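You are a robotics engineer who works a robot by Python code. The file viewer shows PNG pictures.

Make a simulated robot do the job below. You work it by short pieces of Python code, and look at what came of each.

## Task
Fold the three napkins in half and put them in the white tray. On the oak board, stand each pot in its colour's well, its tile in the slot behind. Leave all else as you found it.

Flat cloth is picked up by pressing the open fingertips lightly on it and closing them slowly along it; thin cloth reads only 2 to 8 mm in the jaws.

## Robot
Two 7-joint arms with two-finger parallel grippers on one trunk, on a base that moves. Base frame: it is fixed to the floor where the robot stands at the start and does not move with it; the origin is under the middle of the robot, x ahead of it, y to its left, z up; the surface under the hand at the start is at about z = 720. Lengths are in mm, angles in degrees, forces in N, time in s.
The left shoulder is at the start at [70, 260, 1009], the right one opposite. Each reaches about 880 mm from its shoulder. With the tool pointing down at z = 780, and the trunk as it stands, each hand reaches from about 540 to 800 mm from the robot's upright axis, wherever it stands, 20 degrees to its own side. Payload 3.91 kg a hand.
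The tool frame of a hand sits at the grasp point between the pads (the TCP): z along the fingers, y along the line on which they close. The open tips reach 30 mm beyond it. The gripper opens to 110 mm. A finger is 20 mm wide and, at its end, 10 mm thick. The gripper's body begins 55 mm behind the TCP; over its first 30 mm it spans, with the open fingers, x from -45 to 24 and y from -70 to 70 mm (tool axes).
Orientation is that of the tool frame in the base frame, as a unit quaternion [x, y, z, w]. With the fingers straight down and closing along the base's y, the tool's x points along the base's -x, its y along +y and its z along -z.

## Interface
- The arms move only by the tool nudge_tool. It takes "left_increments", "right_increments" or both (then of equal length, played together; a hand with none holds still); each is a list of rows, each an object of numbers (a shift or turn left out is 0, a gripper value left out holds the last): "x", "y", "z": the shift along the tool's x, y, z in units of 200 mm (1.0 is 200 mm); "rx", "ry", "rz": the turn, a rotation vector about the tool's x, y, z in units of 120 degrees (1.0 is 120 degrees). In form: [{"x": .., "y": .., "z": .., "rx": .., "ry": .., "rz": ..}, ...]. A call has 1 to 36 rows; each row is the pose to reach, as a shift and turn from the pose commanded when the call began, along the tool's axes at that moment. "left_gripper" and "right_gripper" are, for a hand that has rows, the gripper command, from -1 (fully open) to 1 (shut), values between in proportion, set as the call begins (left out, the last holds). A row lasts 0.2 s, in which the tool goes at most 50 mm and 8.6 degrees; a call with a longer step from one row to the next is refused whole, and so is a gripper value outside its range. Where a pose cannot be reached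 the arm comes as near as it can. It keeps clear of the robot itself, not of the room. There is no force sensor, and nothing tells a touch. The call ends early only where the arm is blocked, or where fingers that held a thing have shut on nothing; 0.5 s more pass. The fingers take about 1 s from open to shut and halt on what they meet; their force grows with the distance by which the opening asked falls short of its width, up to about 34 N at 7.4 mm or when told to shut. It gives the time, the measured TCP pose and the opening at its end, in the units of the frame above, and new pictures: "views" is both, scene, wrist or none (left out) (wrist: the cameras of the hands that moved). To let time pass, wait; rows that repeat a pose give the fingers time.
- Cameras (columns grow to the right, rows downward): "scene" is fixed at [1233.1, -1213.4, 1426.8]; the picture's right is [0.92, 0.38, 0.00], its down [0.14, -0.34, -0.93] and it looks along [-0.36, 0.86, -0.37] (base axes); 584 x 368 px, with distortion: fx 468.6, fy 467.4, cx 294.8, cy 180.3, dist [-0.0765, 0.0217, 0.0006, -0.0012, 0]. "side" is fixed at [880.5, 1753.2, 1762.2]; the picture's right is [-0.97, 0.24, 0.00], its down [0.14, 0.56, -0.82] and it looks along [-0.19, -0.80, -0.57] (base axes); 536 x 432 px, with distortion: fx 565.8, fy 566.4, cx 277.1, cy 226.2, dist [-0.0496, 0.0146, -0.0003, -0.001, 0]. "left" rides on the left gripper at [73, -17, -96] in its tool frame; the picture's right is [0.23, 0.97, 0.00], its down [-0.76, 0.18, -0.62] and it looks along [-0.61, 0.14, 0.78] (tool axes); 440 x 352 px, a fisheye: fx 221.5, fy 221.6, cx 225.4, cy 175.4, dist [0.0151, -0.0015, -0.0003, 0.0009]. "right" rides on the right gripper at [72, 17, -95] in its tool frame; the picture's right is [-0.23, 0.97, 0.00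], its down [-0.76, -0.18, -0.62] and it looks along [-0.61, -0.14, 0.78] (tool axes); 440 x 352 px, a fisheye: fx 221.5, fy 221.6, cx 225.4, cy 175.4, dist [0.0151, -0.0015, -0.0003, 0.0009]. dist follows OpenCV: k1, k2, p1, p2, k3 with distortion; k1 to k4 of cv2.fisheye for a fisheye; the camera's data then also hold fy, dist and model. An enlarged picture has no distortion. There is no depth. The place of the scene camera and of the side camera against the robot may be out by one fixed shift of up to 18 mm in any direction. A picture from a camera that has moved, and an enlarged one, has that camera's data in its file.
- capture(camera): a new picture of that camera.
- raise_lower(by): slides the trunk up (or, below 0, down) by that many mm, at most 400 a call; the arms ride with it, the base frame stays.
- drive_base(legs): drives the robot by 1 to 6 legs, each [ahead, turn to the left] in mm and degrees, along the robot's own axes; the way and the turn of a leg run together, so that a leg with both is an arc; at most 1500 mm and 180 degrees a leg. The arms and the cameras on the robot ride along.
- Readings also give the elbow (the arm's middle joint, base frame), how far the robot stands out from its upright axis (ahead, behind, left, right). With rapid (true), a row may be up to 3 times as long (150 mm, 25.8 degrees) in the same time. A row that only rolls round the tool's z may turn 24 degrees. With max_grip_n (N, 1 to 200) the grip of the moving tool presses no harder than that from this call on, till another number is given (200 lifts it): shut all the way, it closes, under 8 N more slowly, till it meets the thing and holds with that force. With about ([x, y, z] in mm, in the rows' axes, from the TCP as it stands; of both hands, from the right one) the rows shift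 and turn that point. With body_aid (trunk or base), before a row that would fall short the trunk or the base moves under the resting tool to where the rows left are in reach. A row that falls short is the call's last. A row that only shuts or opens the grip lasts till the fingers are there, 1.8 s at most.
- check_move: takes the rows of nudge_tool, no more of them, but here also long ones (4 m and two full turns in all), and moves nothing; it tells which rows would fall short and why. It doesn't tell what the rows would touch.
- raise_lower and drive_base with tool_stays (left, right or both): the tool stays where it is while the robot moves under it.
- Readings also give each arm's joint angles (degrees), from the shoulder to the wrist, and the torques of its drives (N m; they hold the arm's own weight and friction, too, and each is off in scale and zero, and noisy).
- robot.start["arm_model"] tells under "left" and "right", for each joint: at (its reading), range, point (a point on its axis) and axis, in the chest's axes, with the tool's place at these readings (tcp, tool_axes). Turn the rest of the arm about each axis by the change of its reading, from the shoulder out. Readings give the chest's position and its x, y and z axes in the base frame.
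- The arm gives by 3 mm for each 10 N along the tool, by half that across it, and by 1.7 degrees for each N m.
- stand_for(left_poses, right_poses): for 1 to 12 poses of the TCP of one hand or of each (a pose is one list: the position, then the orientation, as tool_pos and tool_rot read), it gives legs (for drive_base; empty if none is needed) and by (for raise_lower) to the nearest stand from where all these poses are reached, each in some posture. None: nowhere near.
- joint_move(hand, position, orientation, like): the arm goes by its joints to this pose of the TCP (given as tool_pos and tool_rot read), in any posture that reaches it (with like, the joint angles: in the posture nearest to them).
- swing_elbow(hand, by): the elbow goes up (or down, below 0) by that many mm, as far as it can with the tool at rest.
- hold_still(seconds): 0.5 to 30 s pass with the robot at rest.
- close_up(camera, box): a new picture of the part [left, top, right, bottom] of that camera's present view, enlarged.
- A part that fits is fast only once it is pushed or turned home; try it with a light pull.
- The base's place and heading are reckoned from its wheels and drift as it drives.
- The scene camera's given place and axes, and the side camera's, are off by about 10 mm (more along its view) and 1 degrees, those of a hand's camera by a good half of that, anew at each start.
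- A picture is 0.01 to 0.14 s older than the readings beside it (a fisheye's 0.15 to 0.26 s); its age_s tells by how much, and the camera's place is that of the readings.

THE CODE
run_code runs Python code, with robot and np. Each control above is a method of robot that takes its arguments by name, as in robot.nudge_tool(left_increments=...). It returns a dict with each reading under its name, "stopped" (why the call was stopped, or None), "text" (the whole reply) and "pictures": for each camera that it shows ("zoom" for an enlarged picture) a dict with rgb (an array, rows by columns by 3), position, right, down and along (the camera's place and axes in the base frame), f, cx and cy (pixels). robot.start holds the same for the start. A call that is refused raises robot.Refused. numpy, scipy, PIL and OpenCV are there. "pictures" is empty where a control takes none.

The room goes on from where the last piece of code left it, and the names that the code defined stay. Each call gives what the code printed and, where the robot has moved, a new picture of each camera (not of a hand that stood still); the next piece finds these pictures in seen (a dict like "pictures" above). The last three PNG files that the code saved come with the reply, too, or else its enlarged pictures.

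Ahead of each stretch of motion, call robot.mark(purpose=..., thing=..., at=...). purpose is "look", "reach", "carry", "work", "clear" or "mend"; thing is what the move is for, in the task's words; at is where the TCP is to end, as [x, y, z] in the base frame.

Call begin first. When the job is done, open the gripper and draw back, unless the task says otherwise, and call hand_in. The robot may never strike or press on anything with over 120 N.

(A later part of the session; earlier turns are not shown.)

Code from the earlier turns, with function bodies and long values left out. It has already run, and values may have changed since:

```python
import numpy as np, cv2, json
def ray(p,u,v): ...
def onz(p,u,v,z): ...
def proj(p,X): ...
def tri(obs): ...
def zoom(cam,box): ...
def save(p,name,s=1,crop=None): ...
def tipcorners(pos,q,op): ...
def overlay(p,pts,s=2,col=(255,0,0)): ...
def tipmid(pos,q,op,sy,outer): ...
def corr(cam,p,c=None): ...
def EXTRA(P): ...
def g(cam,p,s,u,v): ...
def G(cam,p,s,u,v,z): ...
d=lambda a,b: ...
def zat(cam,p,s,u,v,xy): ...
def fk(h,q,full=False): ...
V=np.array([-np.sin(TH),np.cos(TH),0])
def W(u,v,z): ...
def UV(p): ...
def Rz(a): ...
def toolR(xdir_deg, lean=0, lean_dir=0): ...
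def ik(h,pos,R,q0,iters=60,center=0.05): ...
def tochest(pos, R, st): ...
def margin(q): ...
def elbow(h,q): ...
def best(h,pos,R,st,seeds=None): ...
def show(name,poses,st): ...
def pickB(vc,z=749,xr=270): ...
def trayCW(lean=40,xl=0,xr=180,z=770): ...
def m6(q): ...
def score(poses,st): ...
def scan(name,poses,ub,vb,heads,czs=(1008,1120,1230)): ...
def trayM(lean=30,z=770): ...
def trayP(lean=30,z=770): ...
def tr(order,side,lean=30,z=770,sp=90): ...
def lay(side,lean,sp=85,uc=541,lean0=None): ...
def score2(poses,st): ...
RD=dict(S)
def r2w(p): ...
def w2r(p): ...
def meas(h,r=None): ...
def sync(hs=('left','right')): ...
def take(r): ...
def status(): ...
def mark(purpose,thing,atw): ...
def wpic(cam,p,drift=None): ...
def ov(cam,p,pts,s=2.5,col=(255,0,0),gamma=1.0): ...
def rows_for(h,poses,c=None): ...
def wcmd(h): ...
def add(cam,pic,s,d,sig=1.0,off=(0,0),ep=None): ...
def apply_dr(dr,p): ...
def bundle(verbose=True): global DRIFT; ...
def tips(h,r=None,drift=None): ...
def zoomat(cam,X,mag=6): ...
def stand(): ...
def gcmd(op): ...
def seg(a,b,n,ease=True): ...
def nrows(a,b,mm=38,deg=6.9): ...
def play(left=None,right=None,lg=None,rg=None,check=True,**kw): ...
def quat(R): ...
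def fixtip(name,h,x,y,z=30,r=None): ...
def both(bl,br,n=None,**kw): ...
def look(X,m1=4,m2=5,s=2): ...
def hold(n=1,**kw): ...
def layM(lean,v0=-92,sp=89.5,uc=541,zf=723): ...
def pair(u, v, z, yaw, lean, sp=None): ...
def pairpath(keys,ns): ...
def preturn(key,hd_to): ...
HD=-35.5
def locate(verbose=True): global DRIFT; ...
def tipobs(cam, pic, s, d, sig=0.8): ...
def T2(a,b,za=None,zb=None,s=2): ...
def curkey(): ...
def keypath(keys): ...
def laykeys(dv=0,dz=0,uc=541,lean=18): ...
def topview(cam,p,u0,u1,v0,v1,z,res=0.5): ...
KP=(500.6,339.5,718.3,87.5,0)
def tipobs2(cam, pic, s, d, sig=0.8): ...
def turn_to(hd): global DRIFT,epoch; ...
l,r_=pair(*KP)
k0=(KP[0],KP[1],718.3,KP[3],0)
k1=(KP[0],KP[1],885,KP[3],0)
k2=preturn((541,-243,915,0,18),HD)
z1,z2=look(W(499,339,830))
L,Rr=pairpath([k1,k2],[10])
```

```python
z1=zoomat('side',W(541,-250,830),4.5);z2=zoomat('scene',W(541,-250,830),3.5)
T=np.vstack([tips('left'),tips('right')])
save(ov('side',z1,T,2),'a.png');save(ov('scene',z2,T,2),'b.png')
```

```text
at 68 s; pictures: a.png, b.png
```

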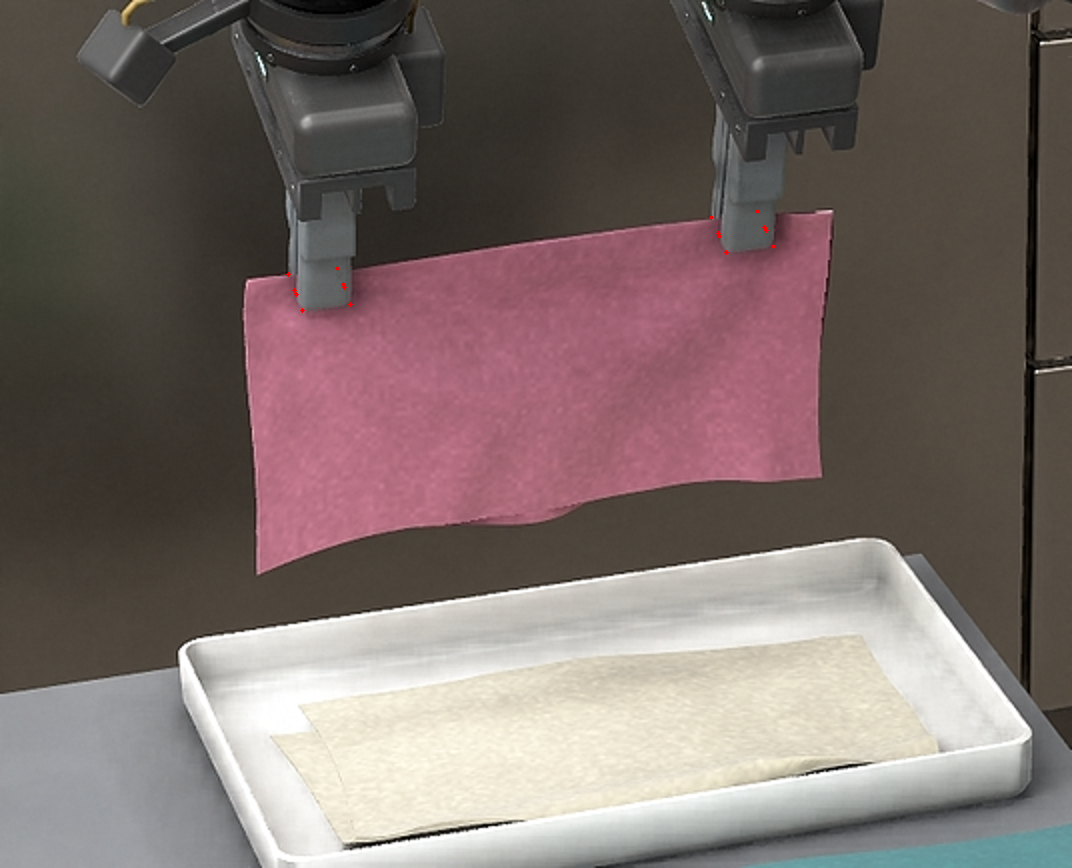

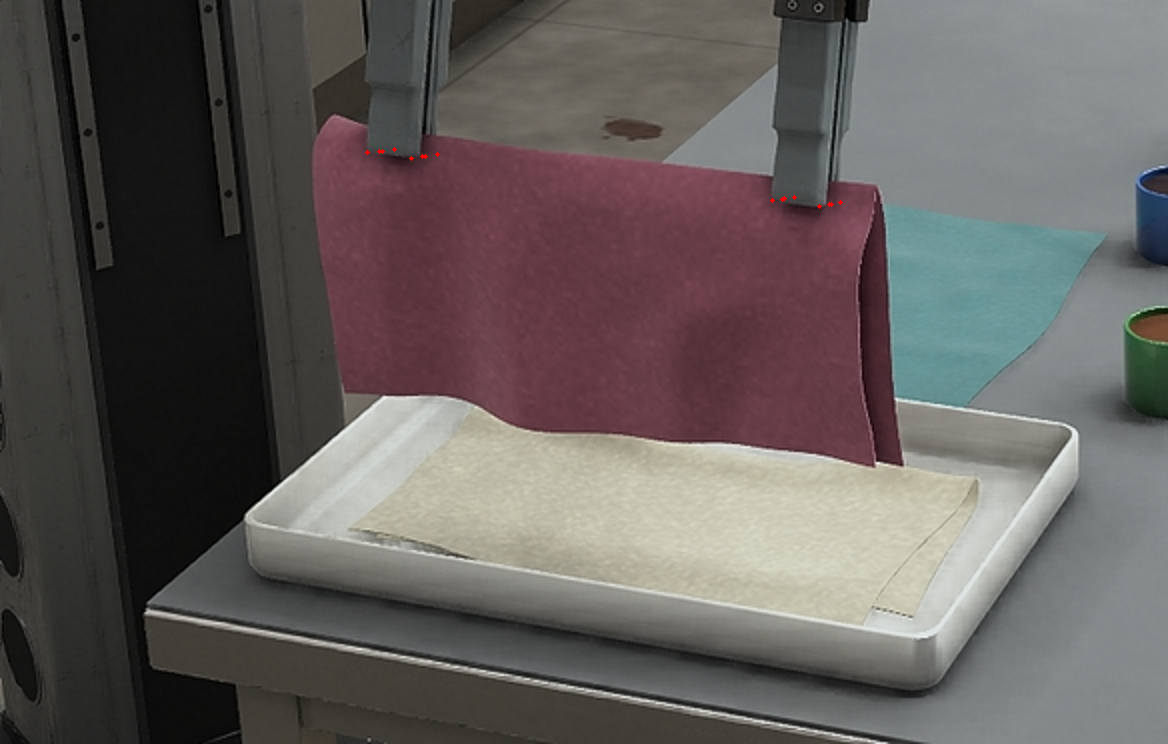

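```python
print(T2((258,575),(903,465)),T2((822,477),(344,392)))
def laykeys2(v0,v1,dz,uc=541,lean=18):
    ks=laykeys(0,dz,uc,lean)
    return [(k[0],v0+(k[1]+256)*(v1-v0)/132,k[2],k[3],k[4]) for k in ks]
k0=curkey();print(np.round(k0,1))
ks=laykeys2(-243,-117,5)
L,Rr=pairpath([k0,ks[0]],[3]);L2,R2=keypath(ks[1:])
mark('carry','pink napkin',W(541,-108,767))
play(L+L2,Rr+R2);status()
z1,z2=look(W(541,-180,750),4.5,3.5)
```

```text
(array([ 670.3, -227.5,  797.3]), 0.7) (array([ 419.9, -241.2,  798.1]), 2.0)
[ 545.2 -237.9  914.3    0.9   18.2]
t 71.6 stopped None base [44.4, 185.5, -30.1] chest [46.1, 183.7, 1129.3]
  left uv [ 630.5 -107.8  768.2] err [-0.1 -0.1  0.7] 0.11 open 2.2 q [93.3, 12.2, -123.0, 77.1, -41.2, 6.0, 14.2]
  right uv [ 450.8 -108.   767.3] err [-0.4 -0.3 -0.2] 0.24 open 2.2 q [97.2, -14.6, -125.3, 89.5, -69.7, 0.5, -21.6]
at 72 s; pictures: scene, right, left, side, a.png, b.png
```

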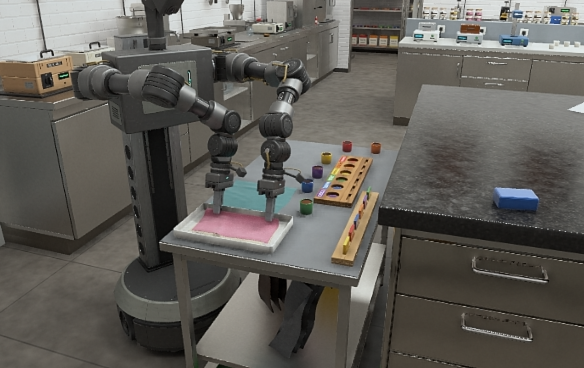

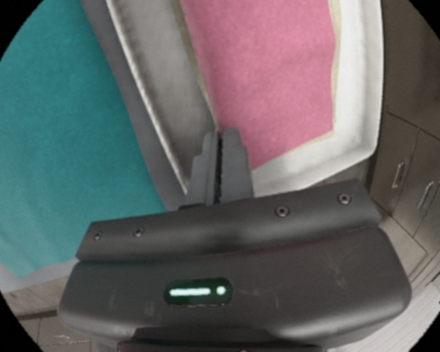

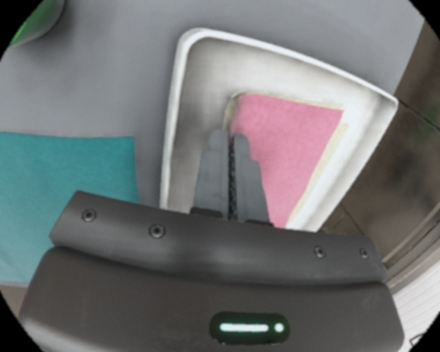

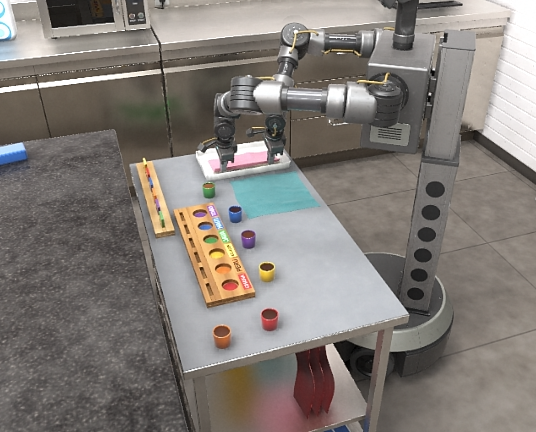

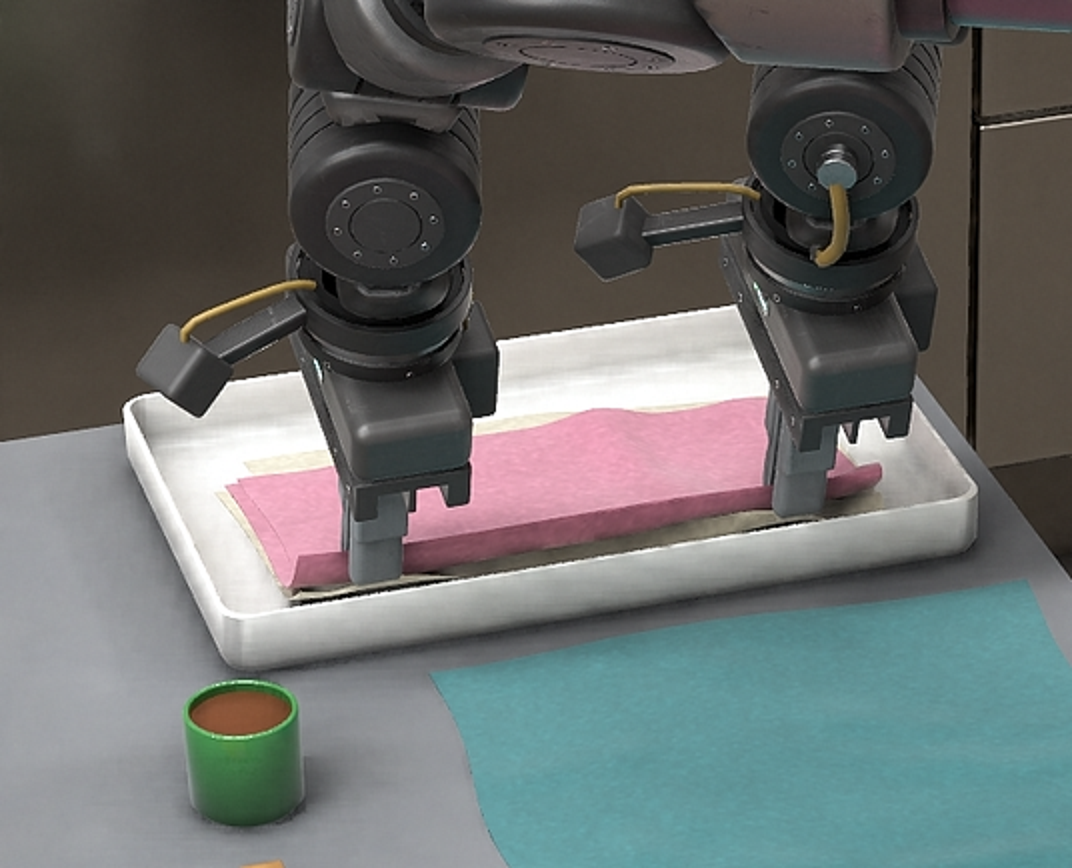

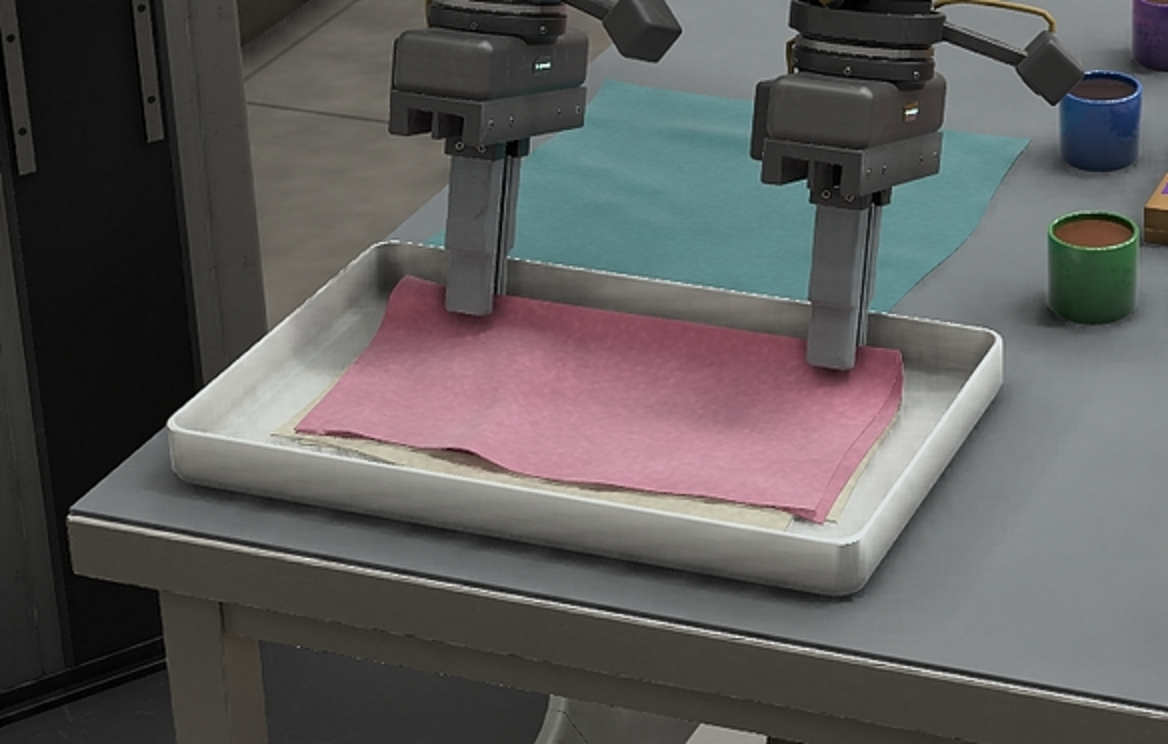

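```python
mark('clear','pink napkin',W(541,-93,808))
hold(1,lg=24,rg=24)
k0=curkey();k1=(541,-102,780,0,18)
L,Rr=pairpath([k0,k1],[4]);play(L,Rr)
KT=(500.4,71.6,718.3,89.4,0);HDT=-8;SP=90
mark('reach','teal napkin',W(KT[0],KT[1],748))
k2=preturn((KT[0],KT[1],785,KT[3],0),HDT);print(np.round(k2,1))
L,Rr=pairpath([k1,k2],[10]);play(L,Rr,44,44)
turn_to(HDT);status();print(np.round(stand(),1))
T=np.vstack([tips('left'),tips('right')])
z1=zoomat('side',T.mean(0),4);z2=zoomat('scene',T.mean(0),4)
save(ov('side',z1,T,2),'a.png');save(ov('scene',z2,T,2),'b.png')
save(zoomat('scene',W(541,-180,750),3.5),'c.png',2)
```

```text
[ 404.5 -112.9  785.    62.4    0. ]
t 78.4 stopped None base [44.0, 184.0, -2.8] chest [46.2, 184.2, 1129.8]
  left uv [501.4 160.7 815.4] err [0. 0. 0.] 0.0 open 44.0 q [96.3, 4.5, -109.3, 108.0, -70.6, 0.4, 109.8]
  right uv [499.4 -18.6 815.1] err [0. 0. 0.] 0.0 open 44.0 q [106.2, 13.7, -126.5, 113.6, -54.6, 2.5, -91.9]
[  67.6  179.5   -8.  1129.8]
at 78 s; pictures: scene, right, left, side, a.png, b.png, c.png
```

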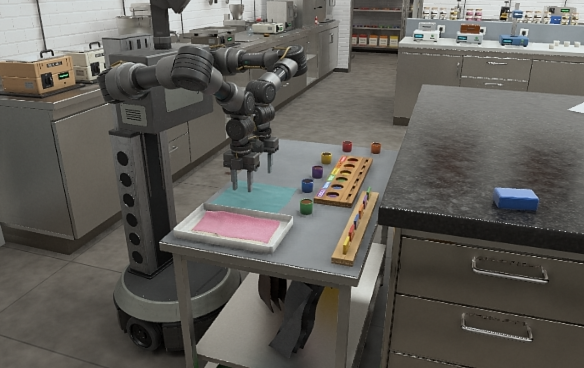

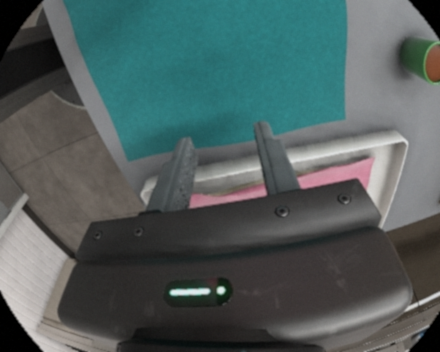

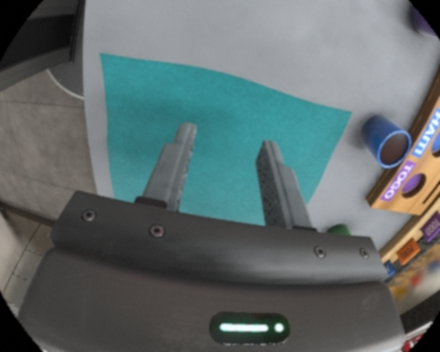

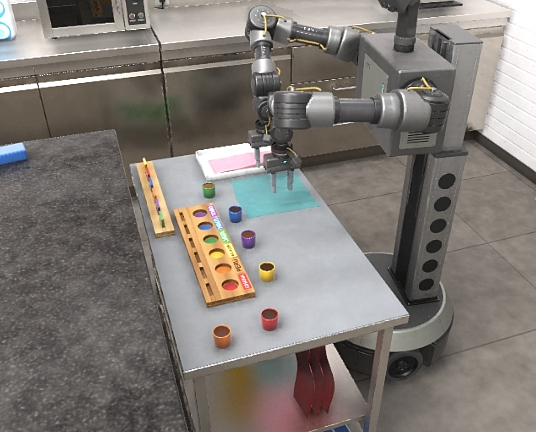

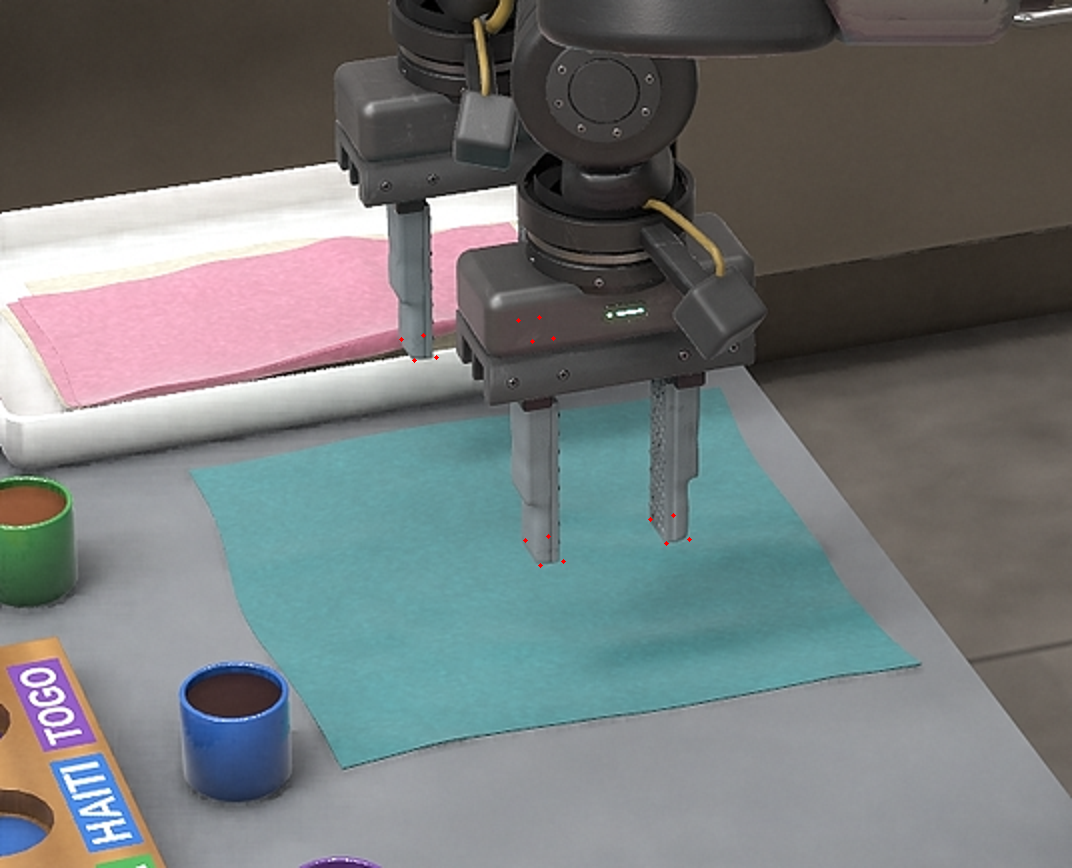

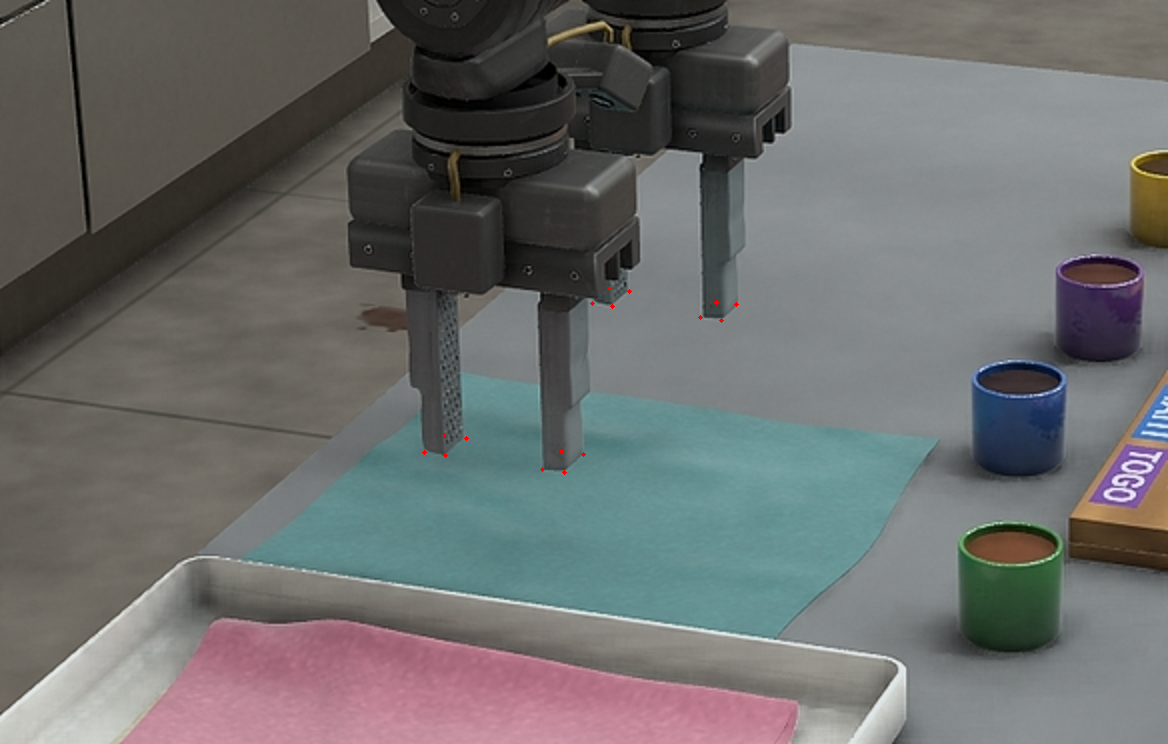

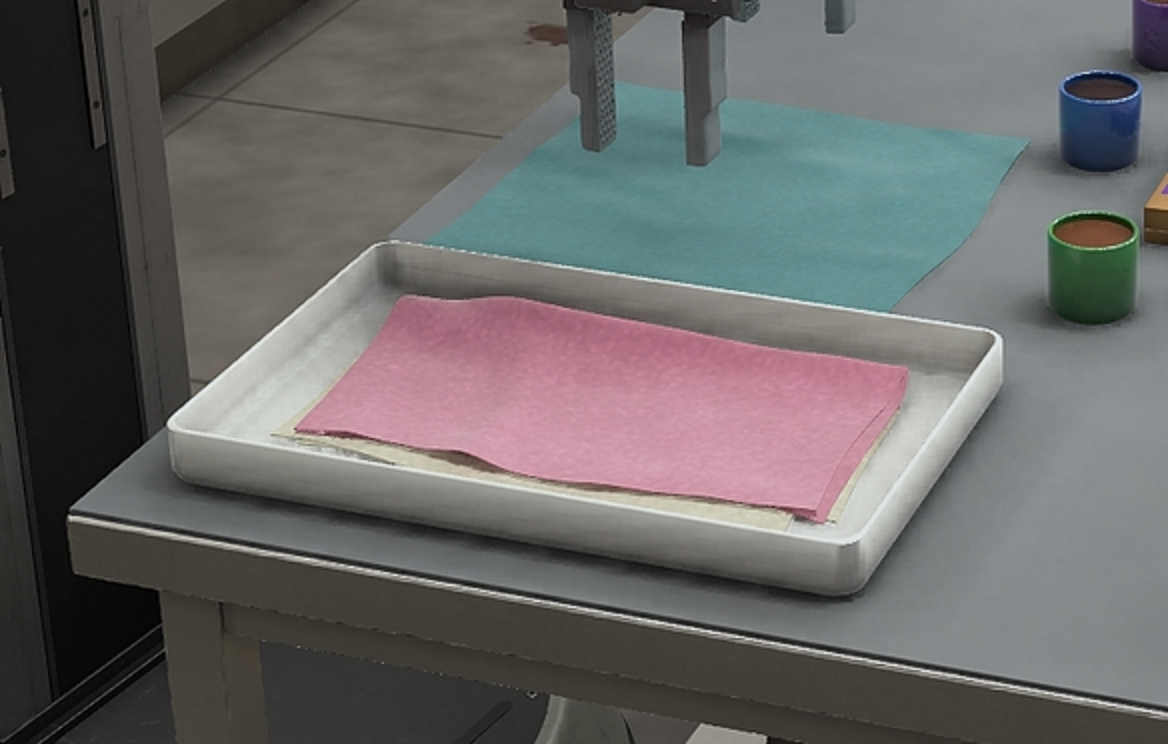

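```python
tipobs2('side',z1,2,{('left',1,1):(548,564),('left',-1,1):(677,542),('right',1,1):(422,359)})
tipobs2('scene',z2,2,{('right',-1,-1):(432,453),('right',1,-1):(554,470),('left',1,-1):(713,318)})
locate()
k0=curkey();L,Rr=pairpath([k0,(KT[0],KT[1],732,KT[3],0),KT],[3,2]);play(L,Rr);status()
mark('work','teal napkin',W(KT[0],KT[1],749))
l,r_=pair(*KT)
for op in (31,18,0):
    try: play([l],[r_],op,op,check=False)
    except RuntimeError as e:
        if 'held thing left' not in str(e): raise
    print(RD['t'],RD['left_opening'],RD['right_opening'])
status()
z1,z2=look(W(499,71,750),4,4)
```

```text
drift [4.43, 3.32, -0.12] res [ 0.6 -1.  -0.7 -0.6  1.4 -0.7  1.8 -0.2 -0.1 -0.1  0.2 -0.1  0.1  0.3] stand [  68.4  181.8   -8.3 1129.8]
t 79.7 stopped None base [44.0, 184.0, -2.8] chest [44.9, 183.9, 1130.1]
  left uv [501.5 161.1 751.2] err [ 0.2 -0.5  2.9] 0.26 open 44.0 q [88.9, 3.7, -113.4, 102.7, -67.2, -6.2, 105.9]
  right uv [498.9 -18.7 751.2] err [-0.5 -0.4  2.9] 0.26 open 44.0 q [96.4, 13.7, -126.4, 108.1, -54.9, -4.3, -96.8]
STOPPED stopped in row 1 (right hand): the held thing left the tool; the commanded pose is now the measured one
81.2 30.1 29.5
81.9 18.0 17.8
87.1 2.0 2.0
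t 87.1 stopped None base [44.0, 184.0, -2.8] chest [44.5, 183.9, 1129.8]
  left uv [500.7 160.6 751.2] err [-0.6 -1.   2.9] 0.23 open 2.0 q [88.8, 3.8, -113.3, 102.9, -67.2, -6.4, 105.8]
  right uv [499.3 -18.2 751.2] err [-0.2  0.2  2.9] 0.45 open 2.0 q [96.4, 13.8, -126.3, 108.0, -54.8, -4.4, -97.1]
at 87 s; pictures: scene, right, left, side, a.png, b.png
```

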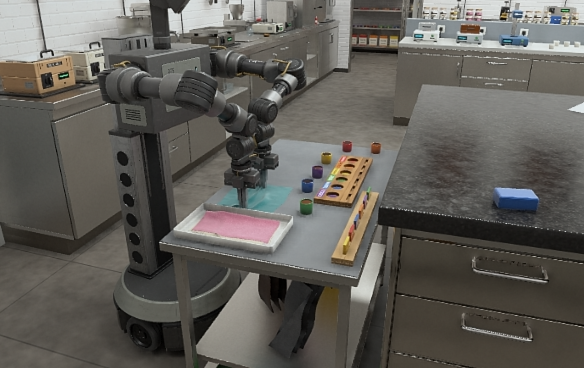

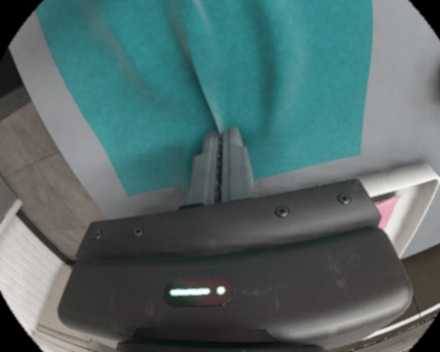

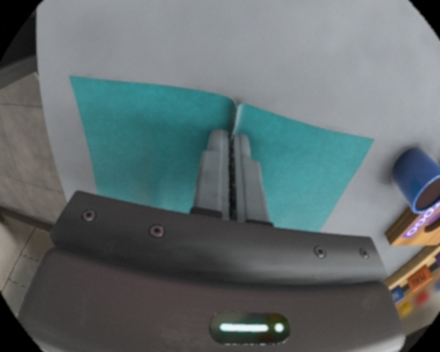

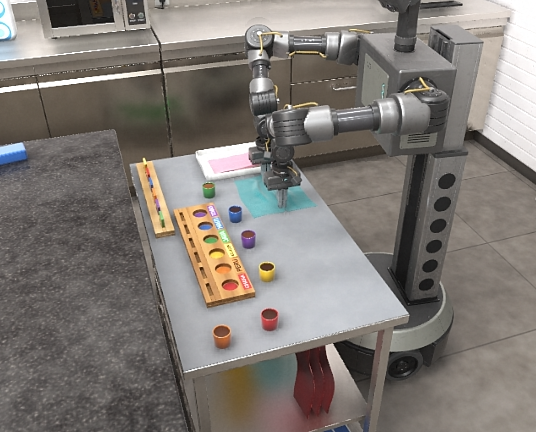

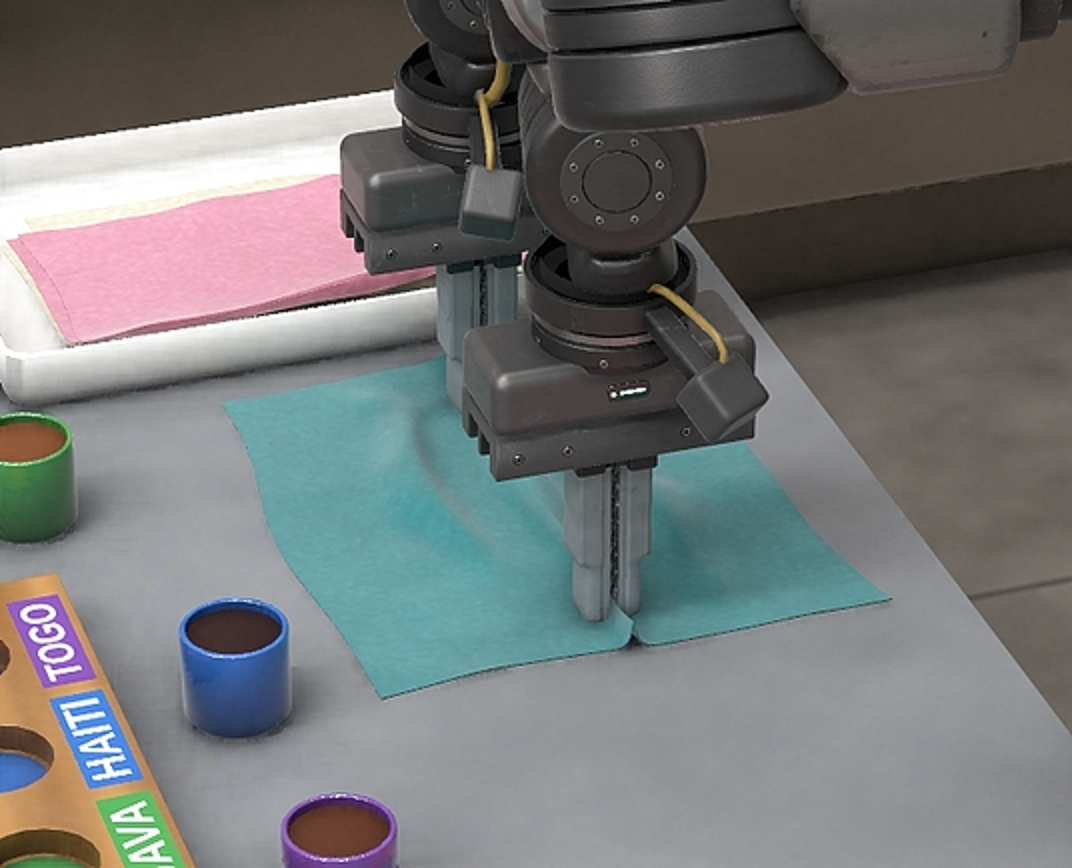

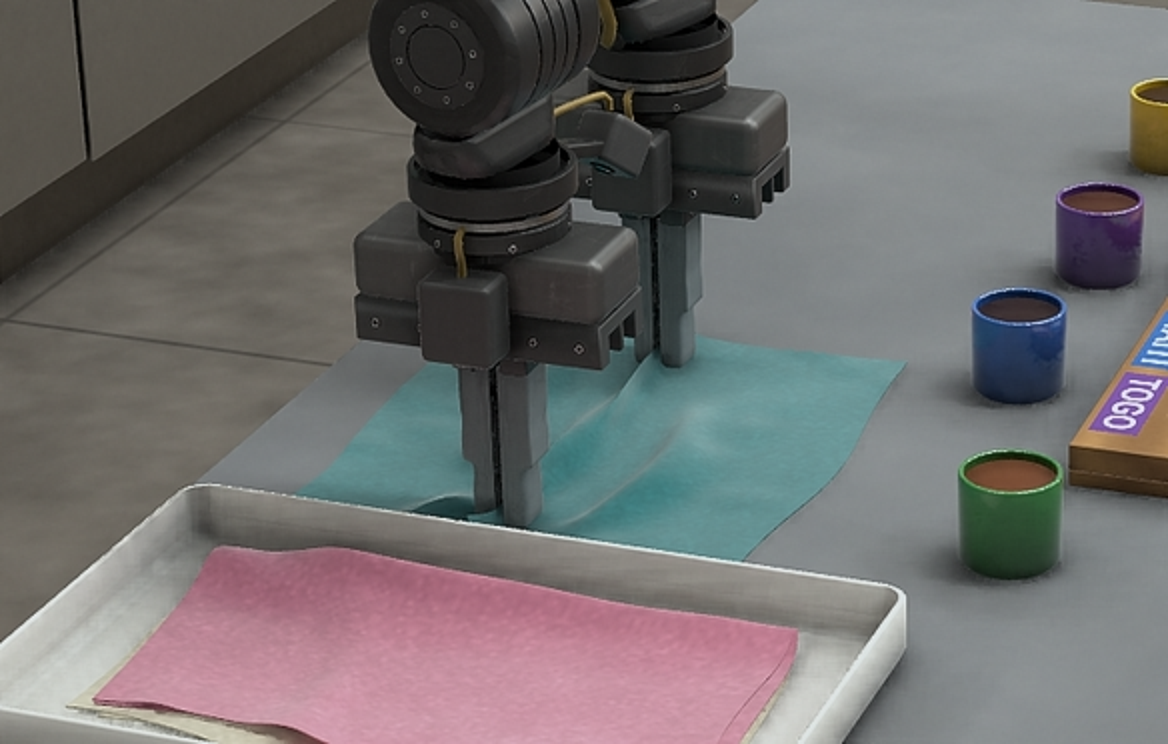

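```python
for nm,cam,p,uv in(('FL','side',z1,(385,699)),('NL','side',z1,(893,599)),('FR','side',z1,(223,405))): print(nm,UV(G(cam,p,2,*uv,721)))
SP=89.7
k0=KT;k1=(KT[0],KT[1],885,KT[3],0);k2=preturn((541,-238,915,0,18),HD)
mark('work','teal napkin',W(KT[0],KT[1],915))
L,Rr=pairpath([k0,k1],[10]);play(L,Rr)
print(RD['left_opening'],RD['right_opening'])
z1,z2=look(W(499,71,830),4,4)
```

```text
FL [608.6 196.  721. ]
NL [385.2 193.  721. ]
FR [609.1 -51.7 721. ]
2.0 2.0
at 90 s; pictures: scene, right, left, side, a.png, b.png
```

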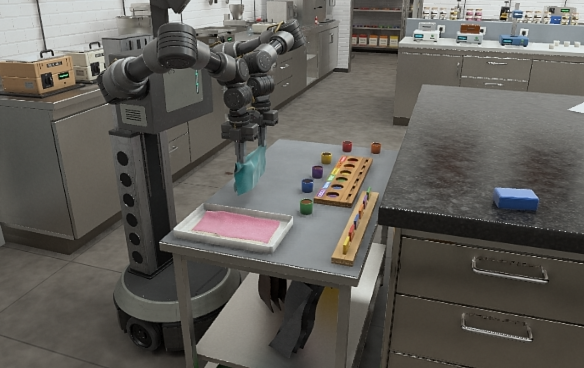

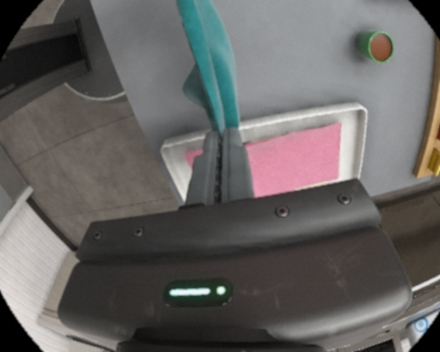

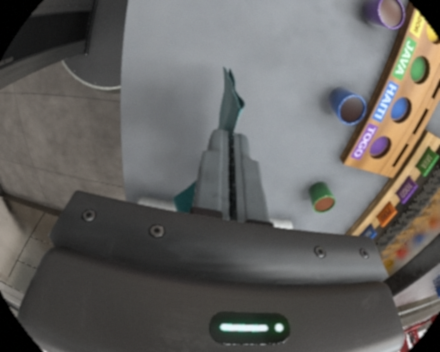

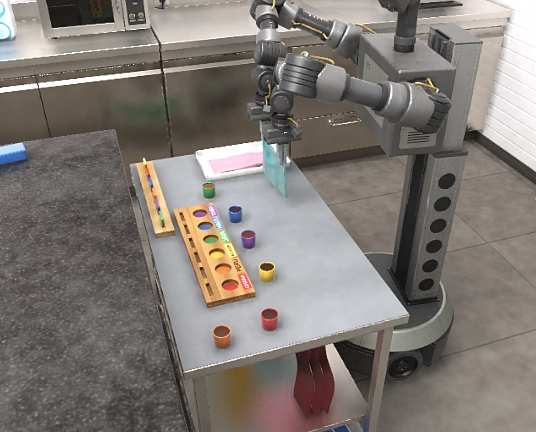

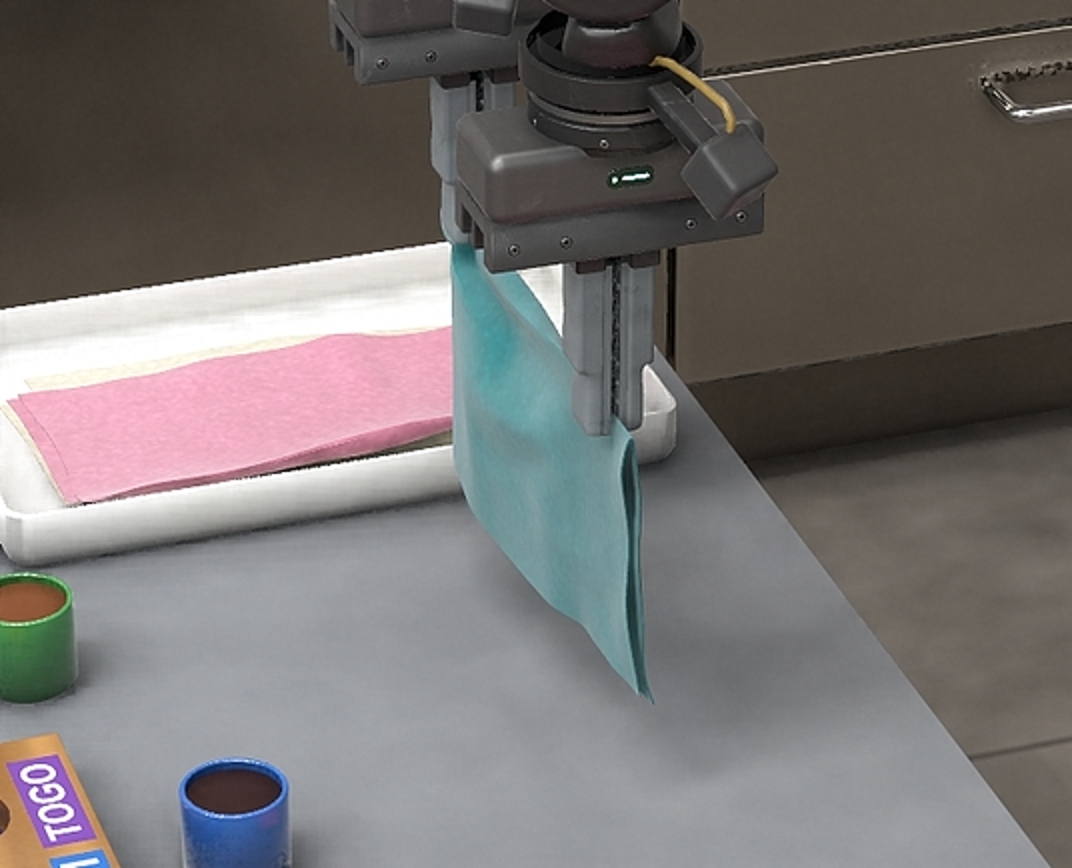

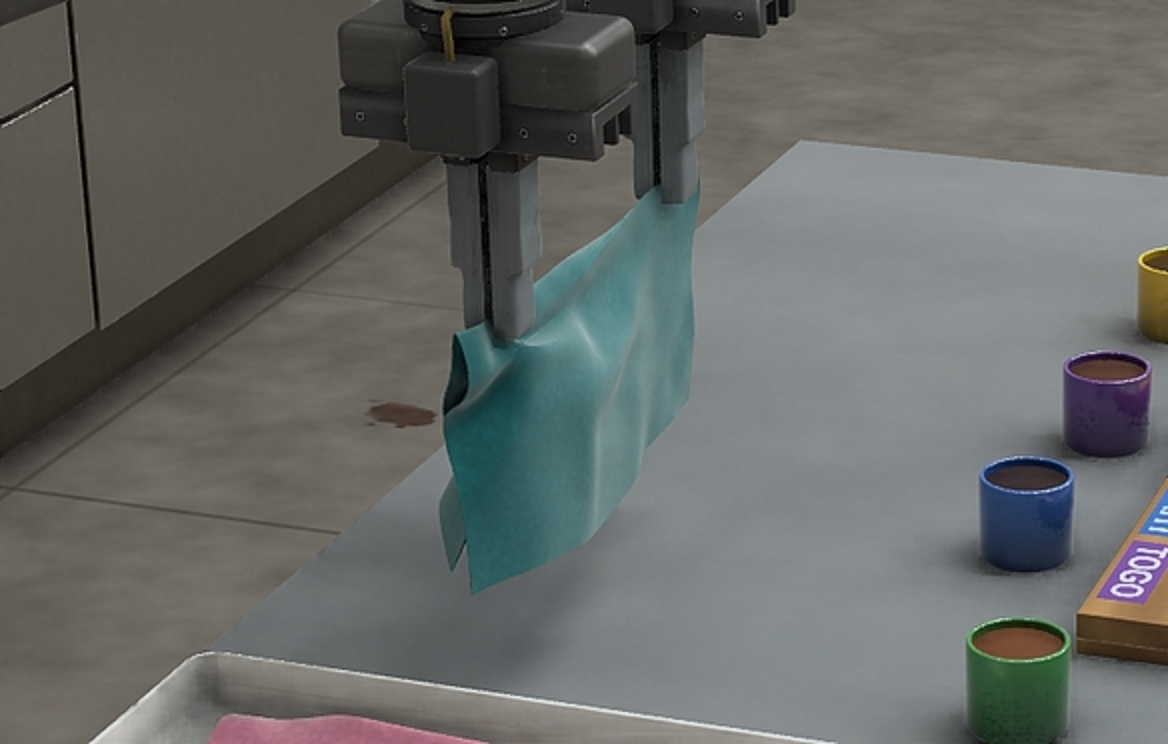

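```python
mark('carry','teal napkin',W(541,-105,772))
L,Rr=pairpath([k1,k2],[11]);play(L,Rr)
turn_to(HD);status();print(np.round(stand(),1))
```

```text
t 94.2 stopped None base [43.3, 183.4, -30.7] chest [46.8, 184.3, 1129.3]
  left uv [ 630.9 -228.6  941.8] err [0. 0. 0.] 0.0 open 2.0 q [107.5, -7.4, -127.7, 49.5, -47.3, 35.6, 17.0]
  right uv [ 451.7 -229.   942.6] err [0. 0. 0.] 0.0 open 2.0 q [118.2, 1.4, -122.0, 95.4, -72.1, 14.8, -37.4]
[  68.4  181.1  -35.5 1129.3]
at 94 s; pictures: scene, right, left, side
```

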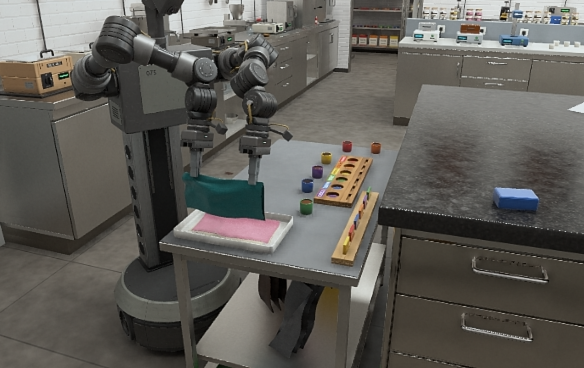

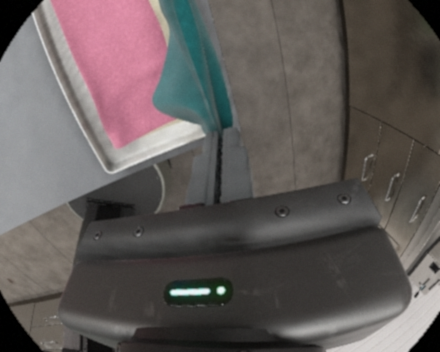

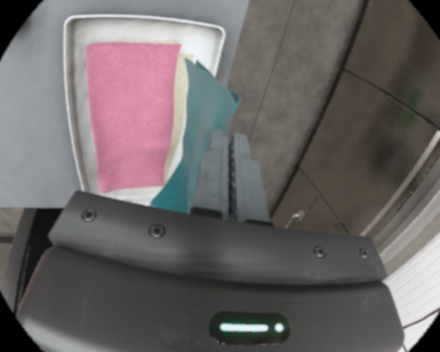

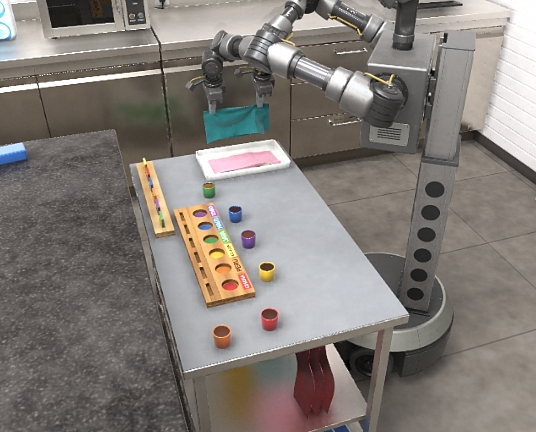

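```python
z1=zoomat('side',W(541,-230,820),4.2);z2=zoomat('scene',W(541,-230,820),3.3)
T=np.vstack([tips('left'),tips('right')])
save(ov('side',z1,T,2),'a.png');save(ov('scene',z2,T,2),'b.png')
```

```text
at 96 s; pictures: a.png, b.png
```

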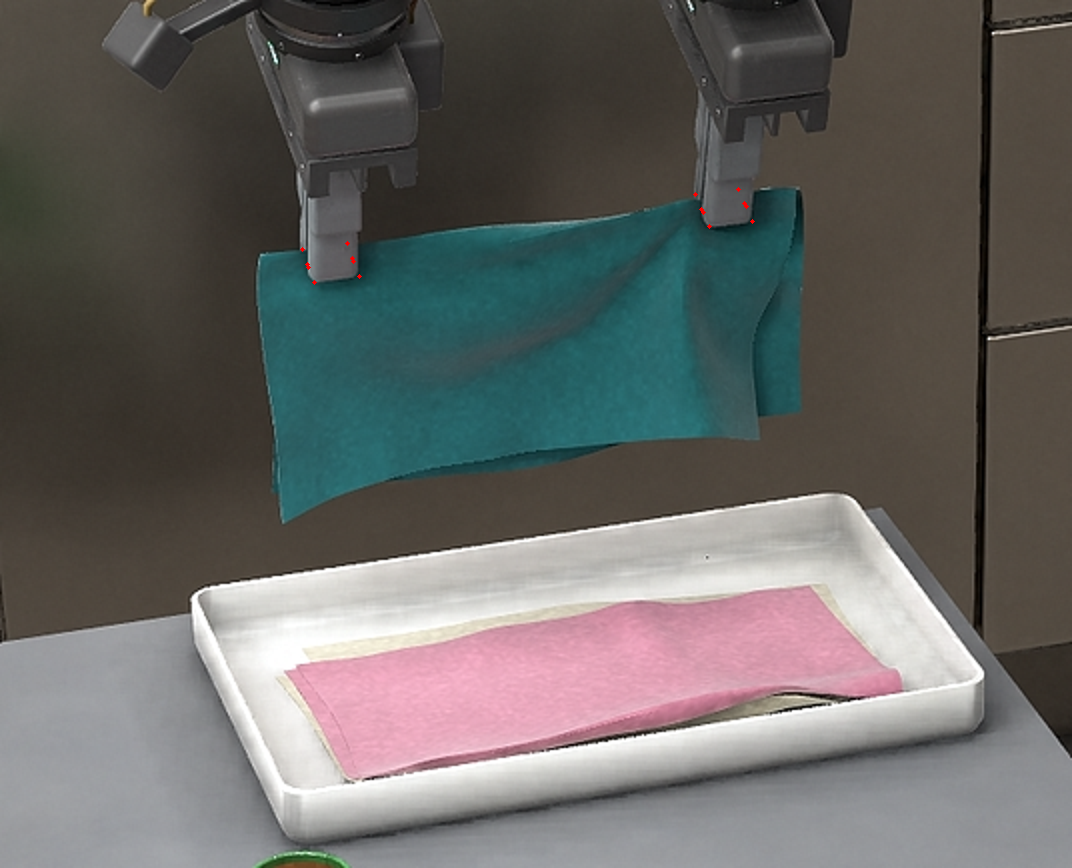

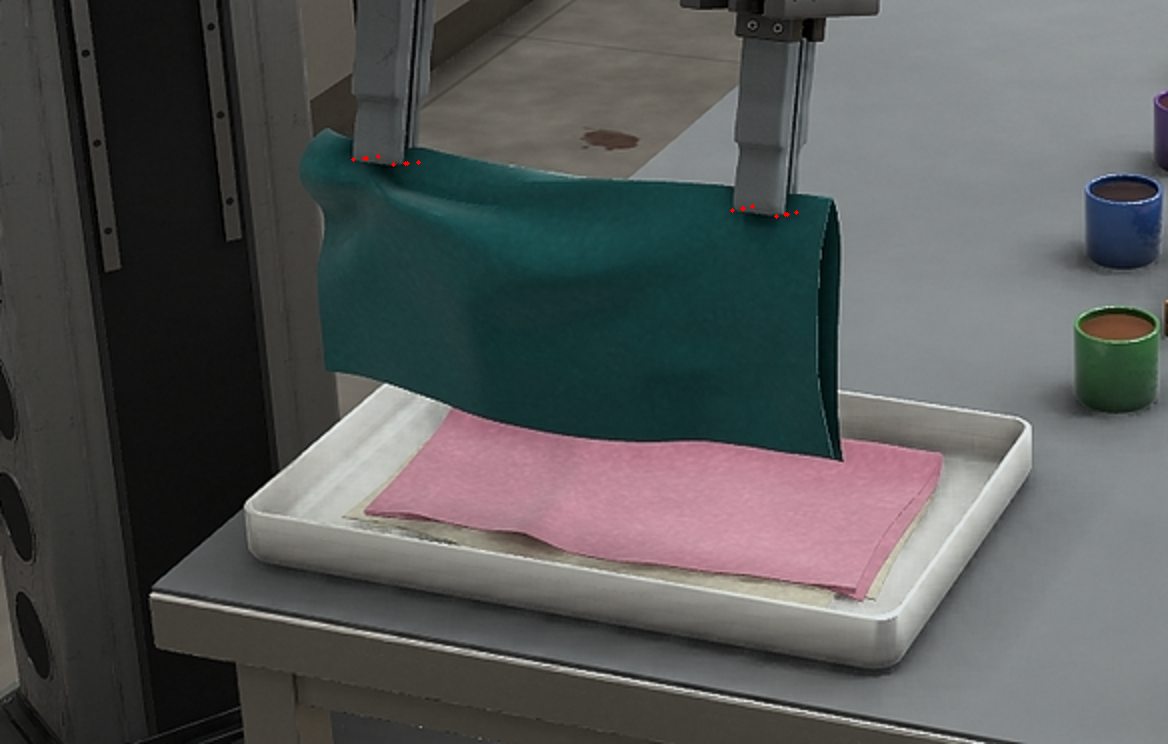

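```python
pr=robot.capture(camera='right')['pictures']['right'];pl=robot.capture(camera='left')['pictures']['left']
def gam(im,g_=0.6): return np.clip(255*(im/255.)**g_,0,255).astype(np.uint8)
save(gam(pr['rgb']),'a.png',5,crop=(90,0,300,190))
save(gam(pl['rgb']),'b.png',5,crop=(90,30,300,220))
z3=zoomat('side',W(470,-230,850),8);save(gam(z3['rgb']),'c.png',2)
print('far corner',T2((283,524),(843,461)),'near outer corner',T2((802,413),(326,371)))
print('pink fold',T2((357,779),(942,455)))
o,dd=ray(*g('side',z1,2,759,440))
for v in(-250,-230,-210,-190):
    X=o+(v-o@V)/(dd@V)*dd;print(UV(X),proj(wpic('right',pr),X),proj(wpic('left',pl),X))
```

```text
far corner (array([ 661.3, -231.4,  795.7]), 0.6) near outer corner (array([ 414.2, -242.4,  807.3]), 0.5)
pink fold (array([ 661.7, -104.1,  734.6]), 1.4)
[ 433.1 -250.   792.7] [[209.2 111.4]] [[184.6 205.7]]
[ 439.4 -230.   802.7] [[193.9 114.7]] [[173.6 208.5]]
[ 445.6 -210.   812.8] [[177.1 118.5]] [[161.8 211.4]]
[ 451.8 -190.   822.9] [[158.7 122.9]] [[149.  214.6]]
at 96 s; pictures: a.png, b.png, c.png
```

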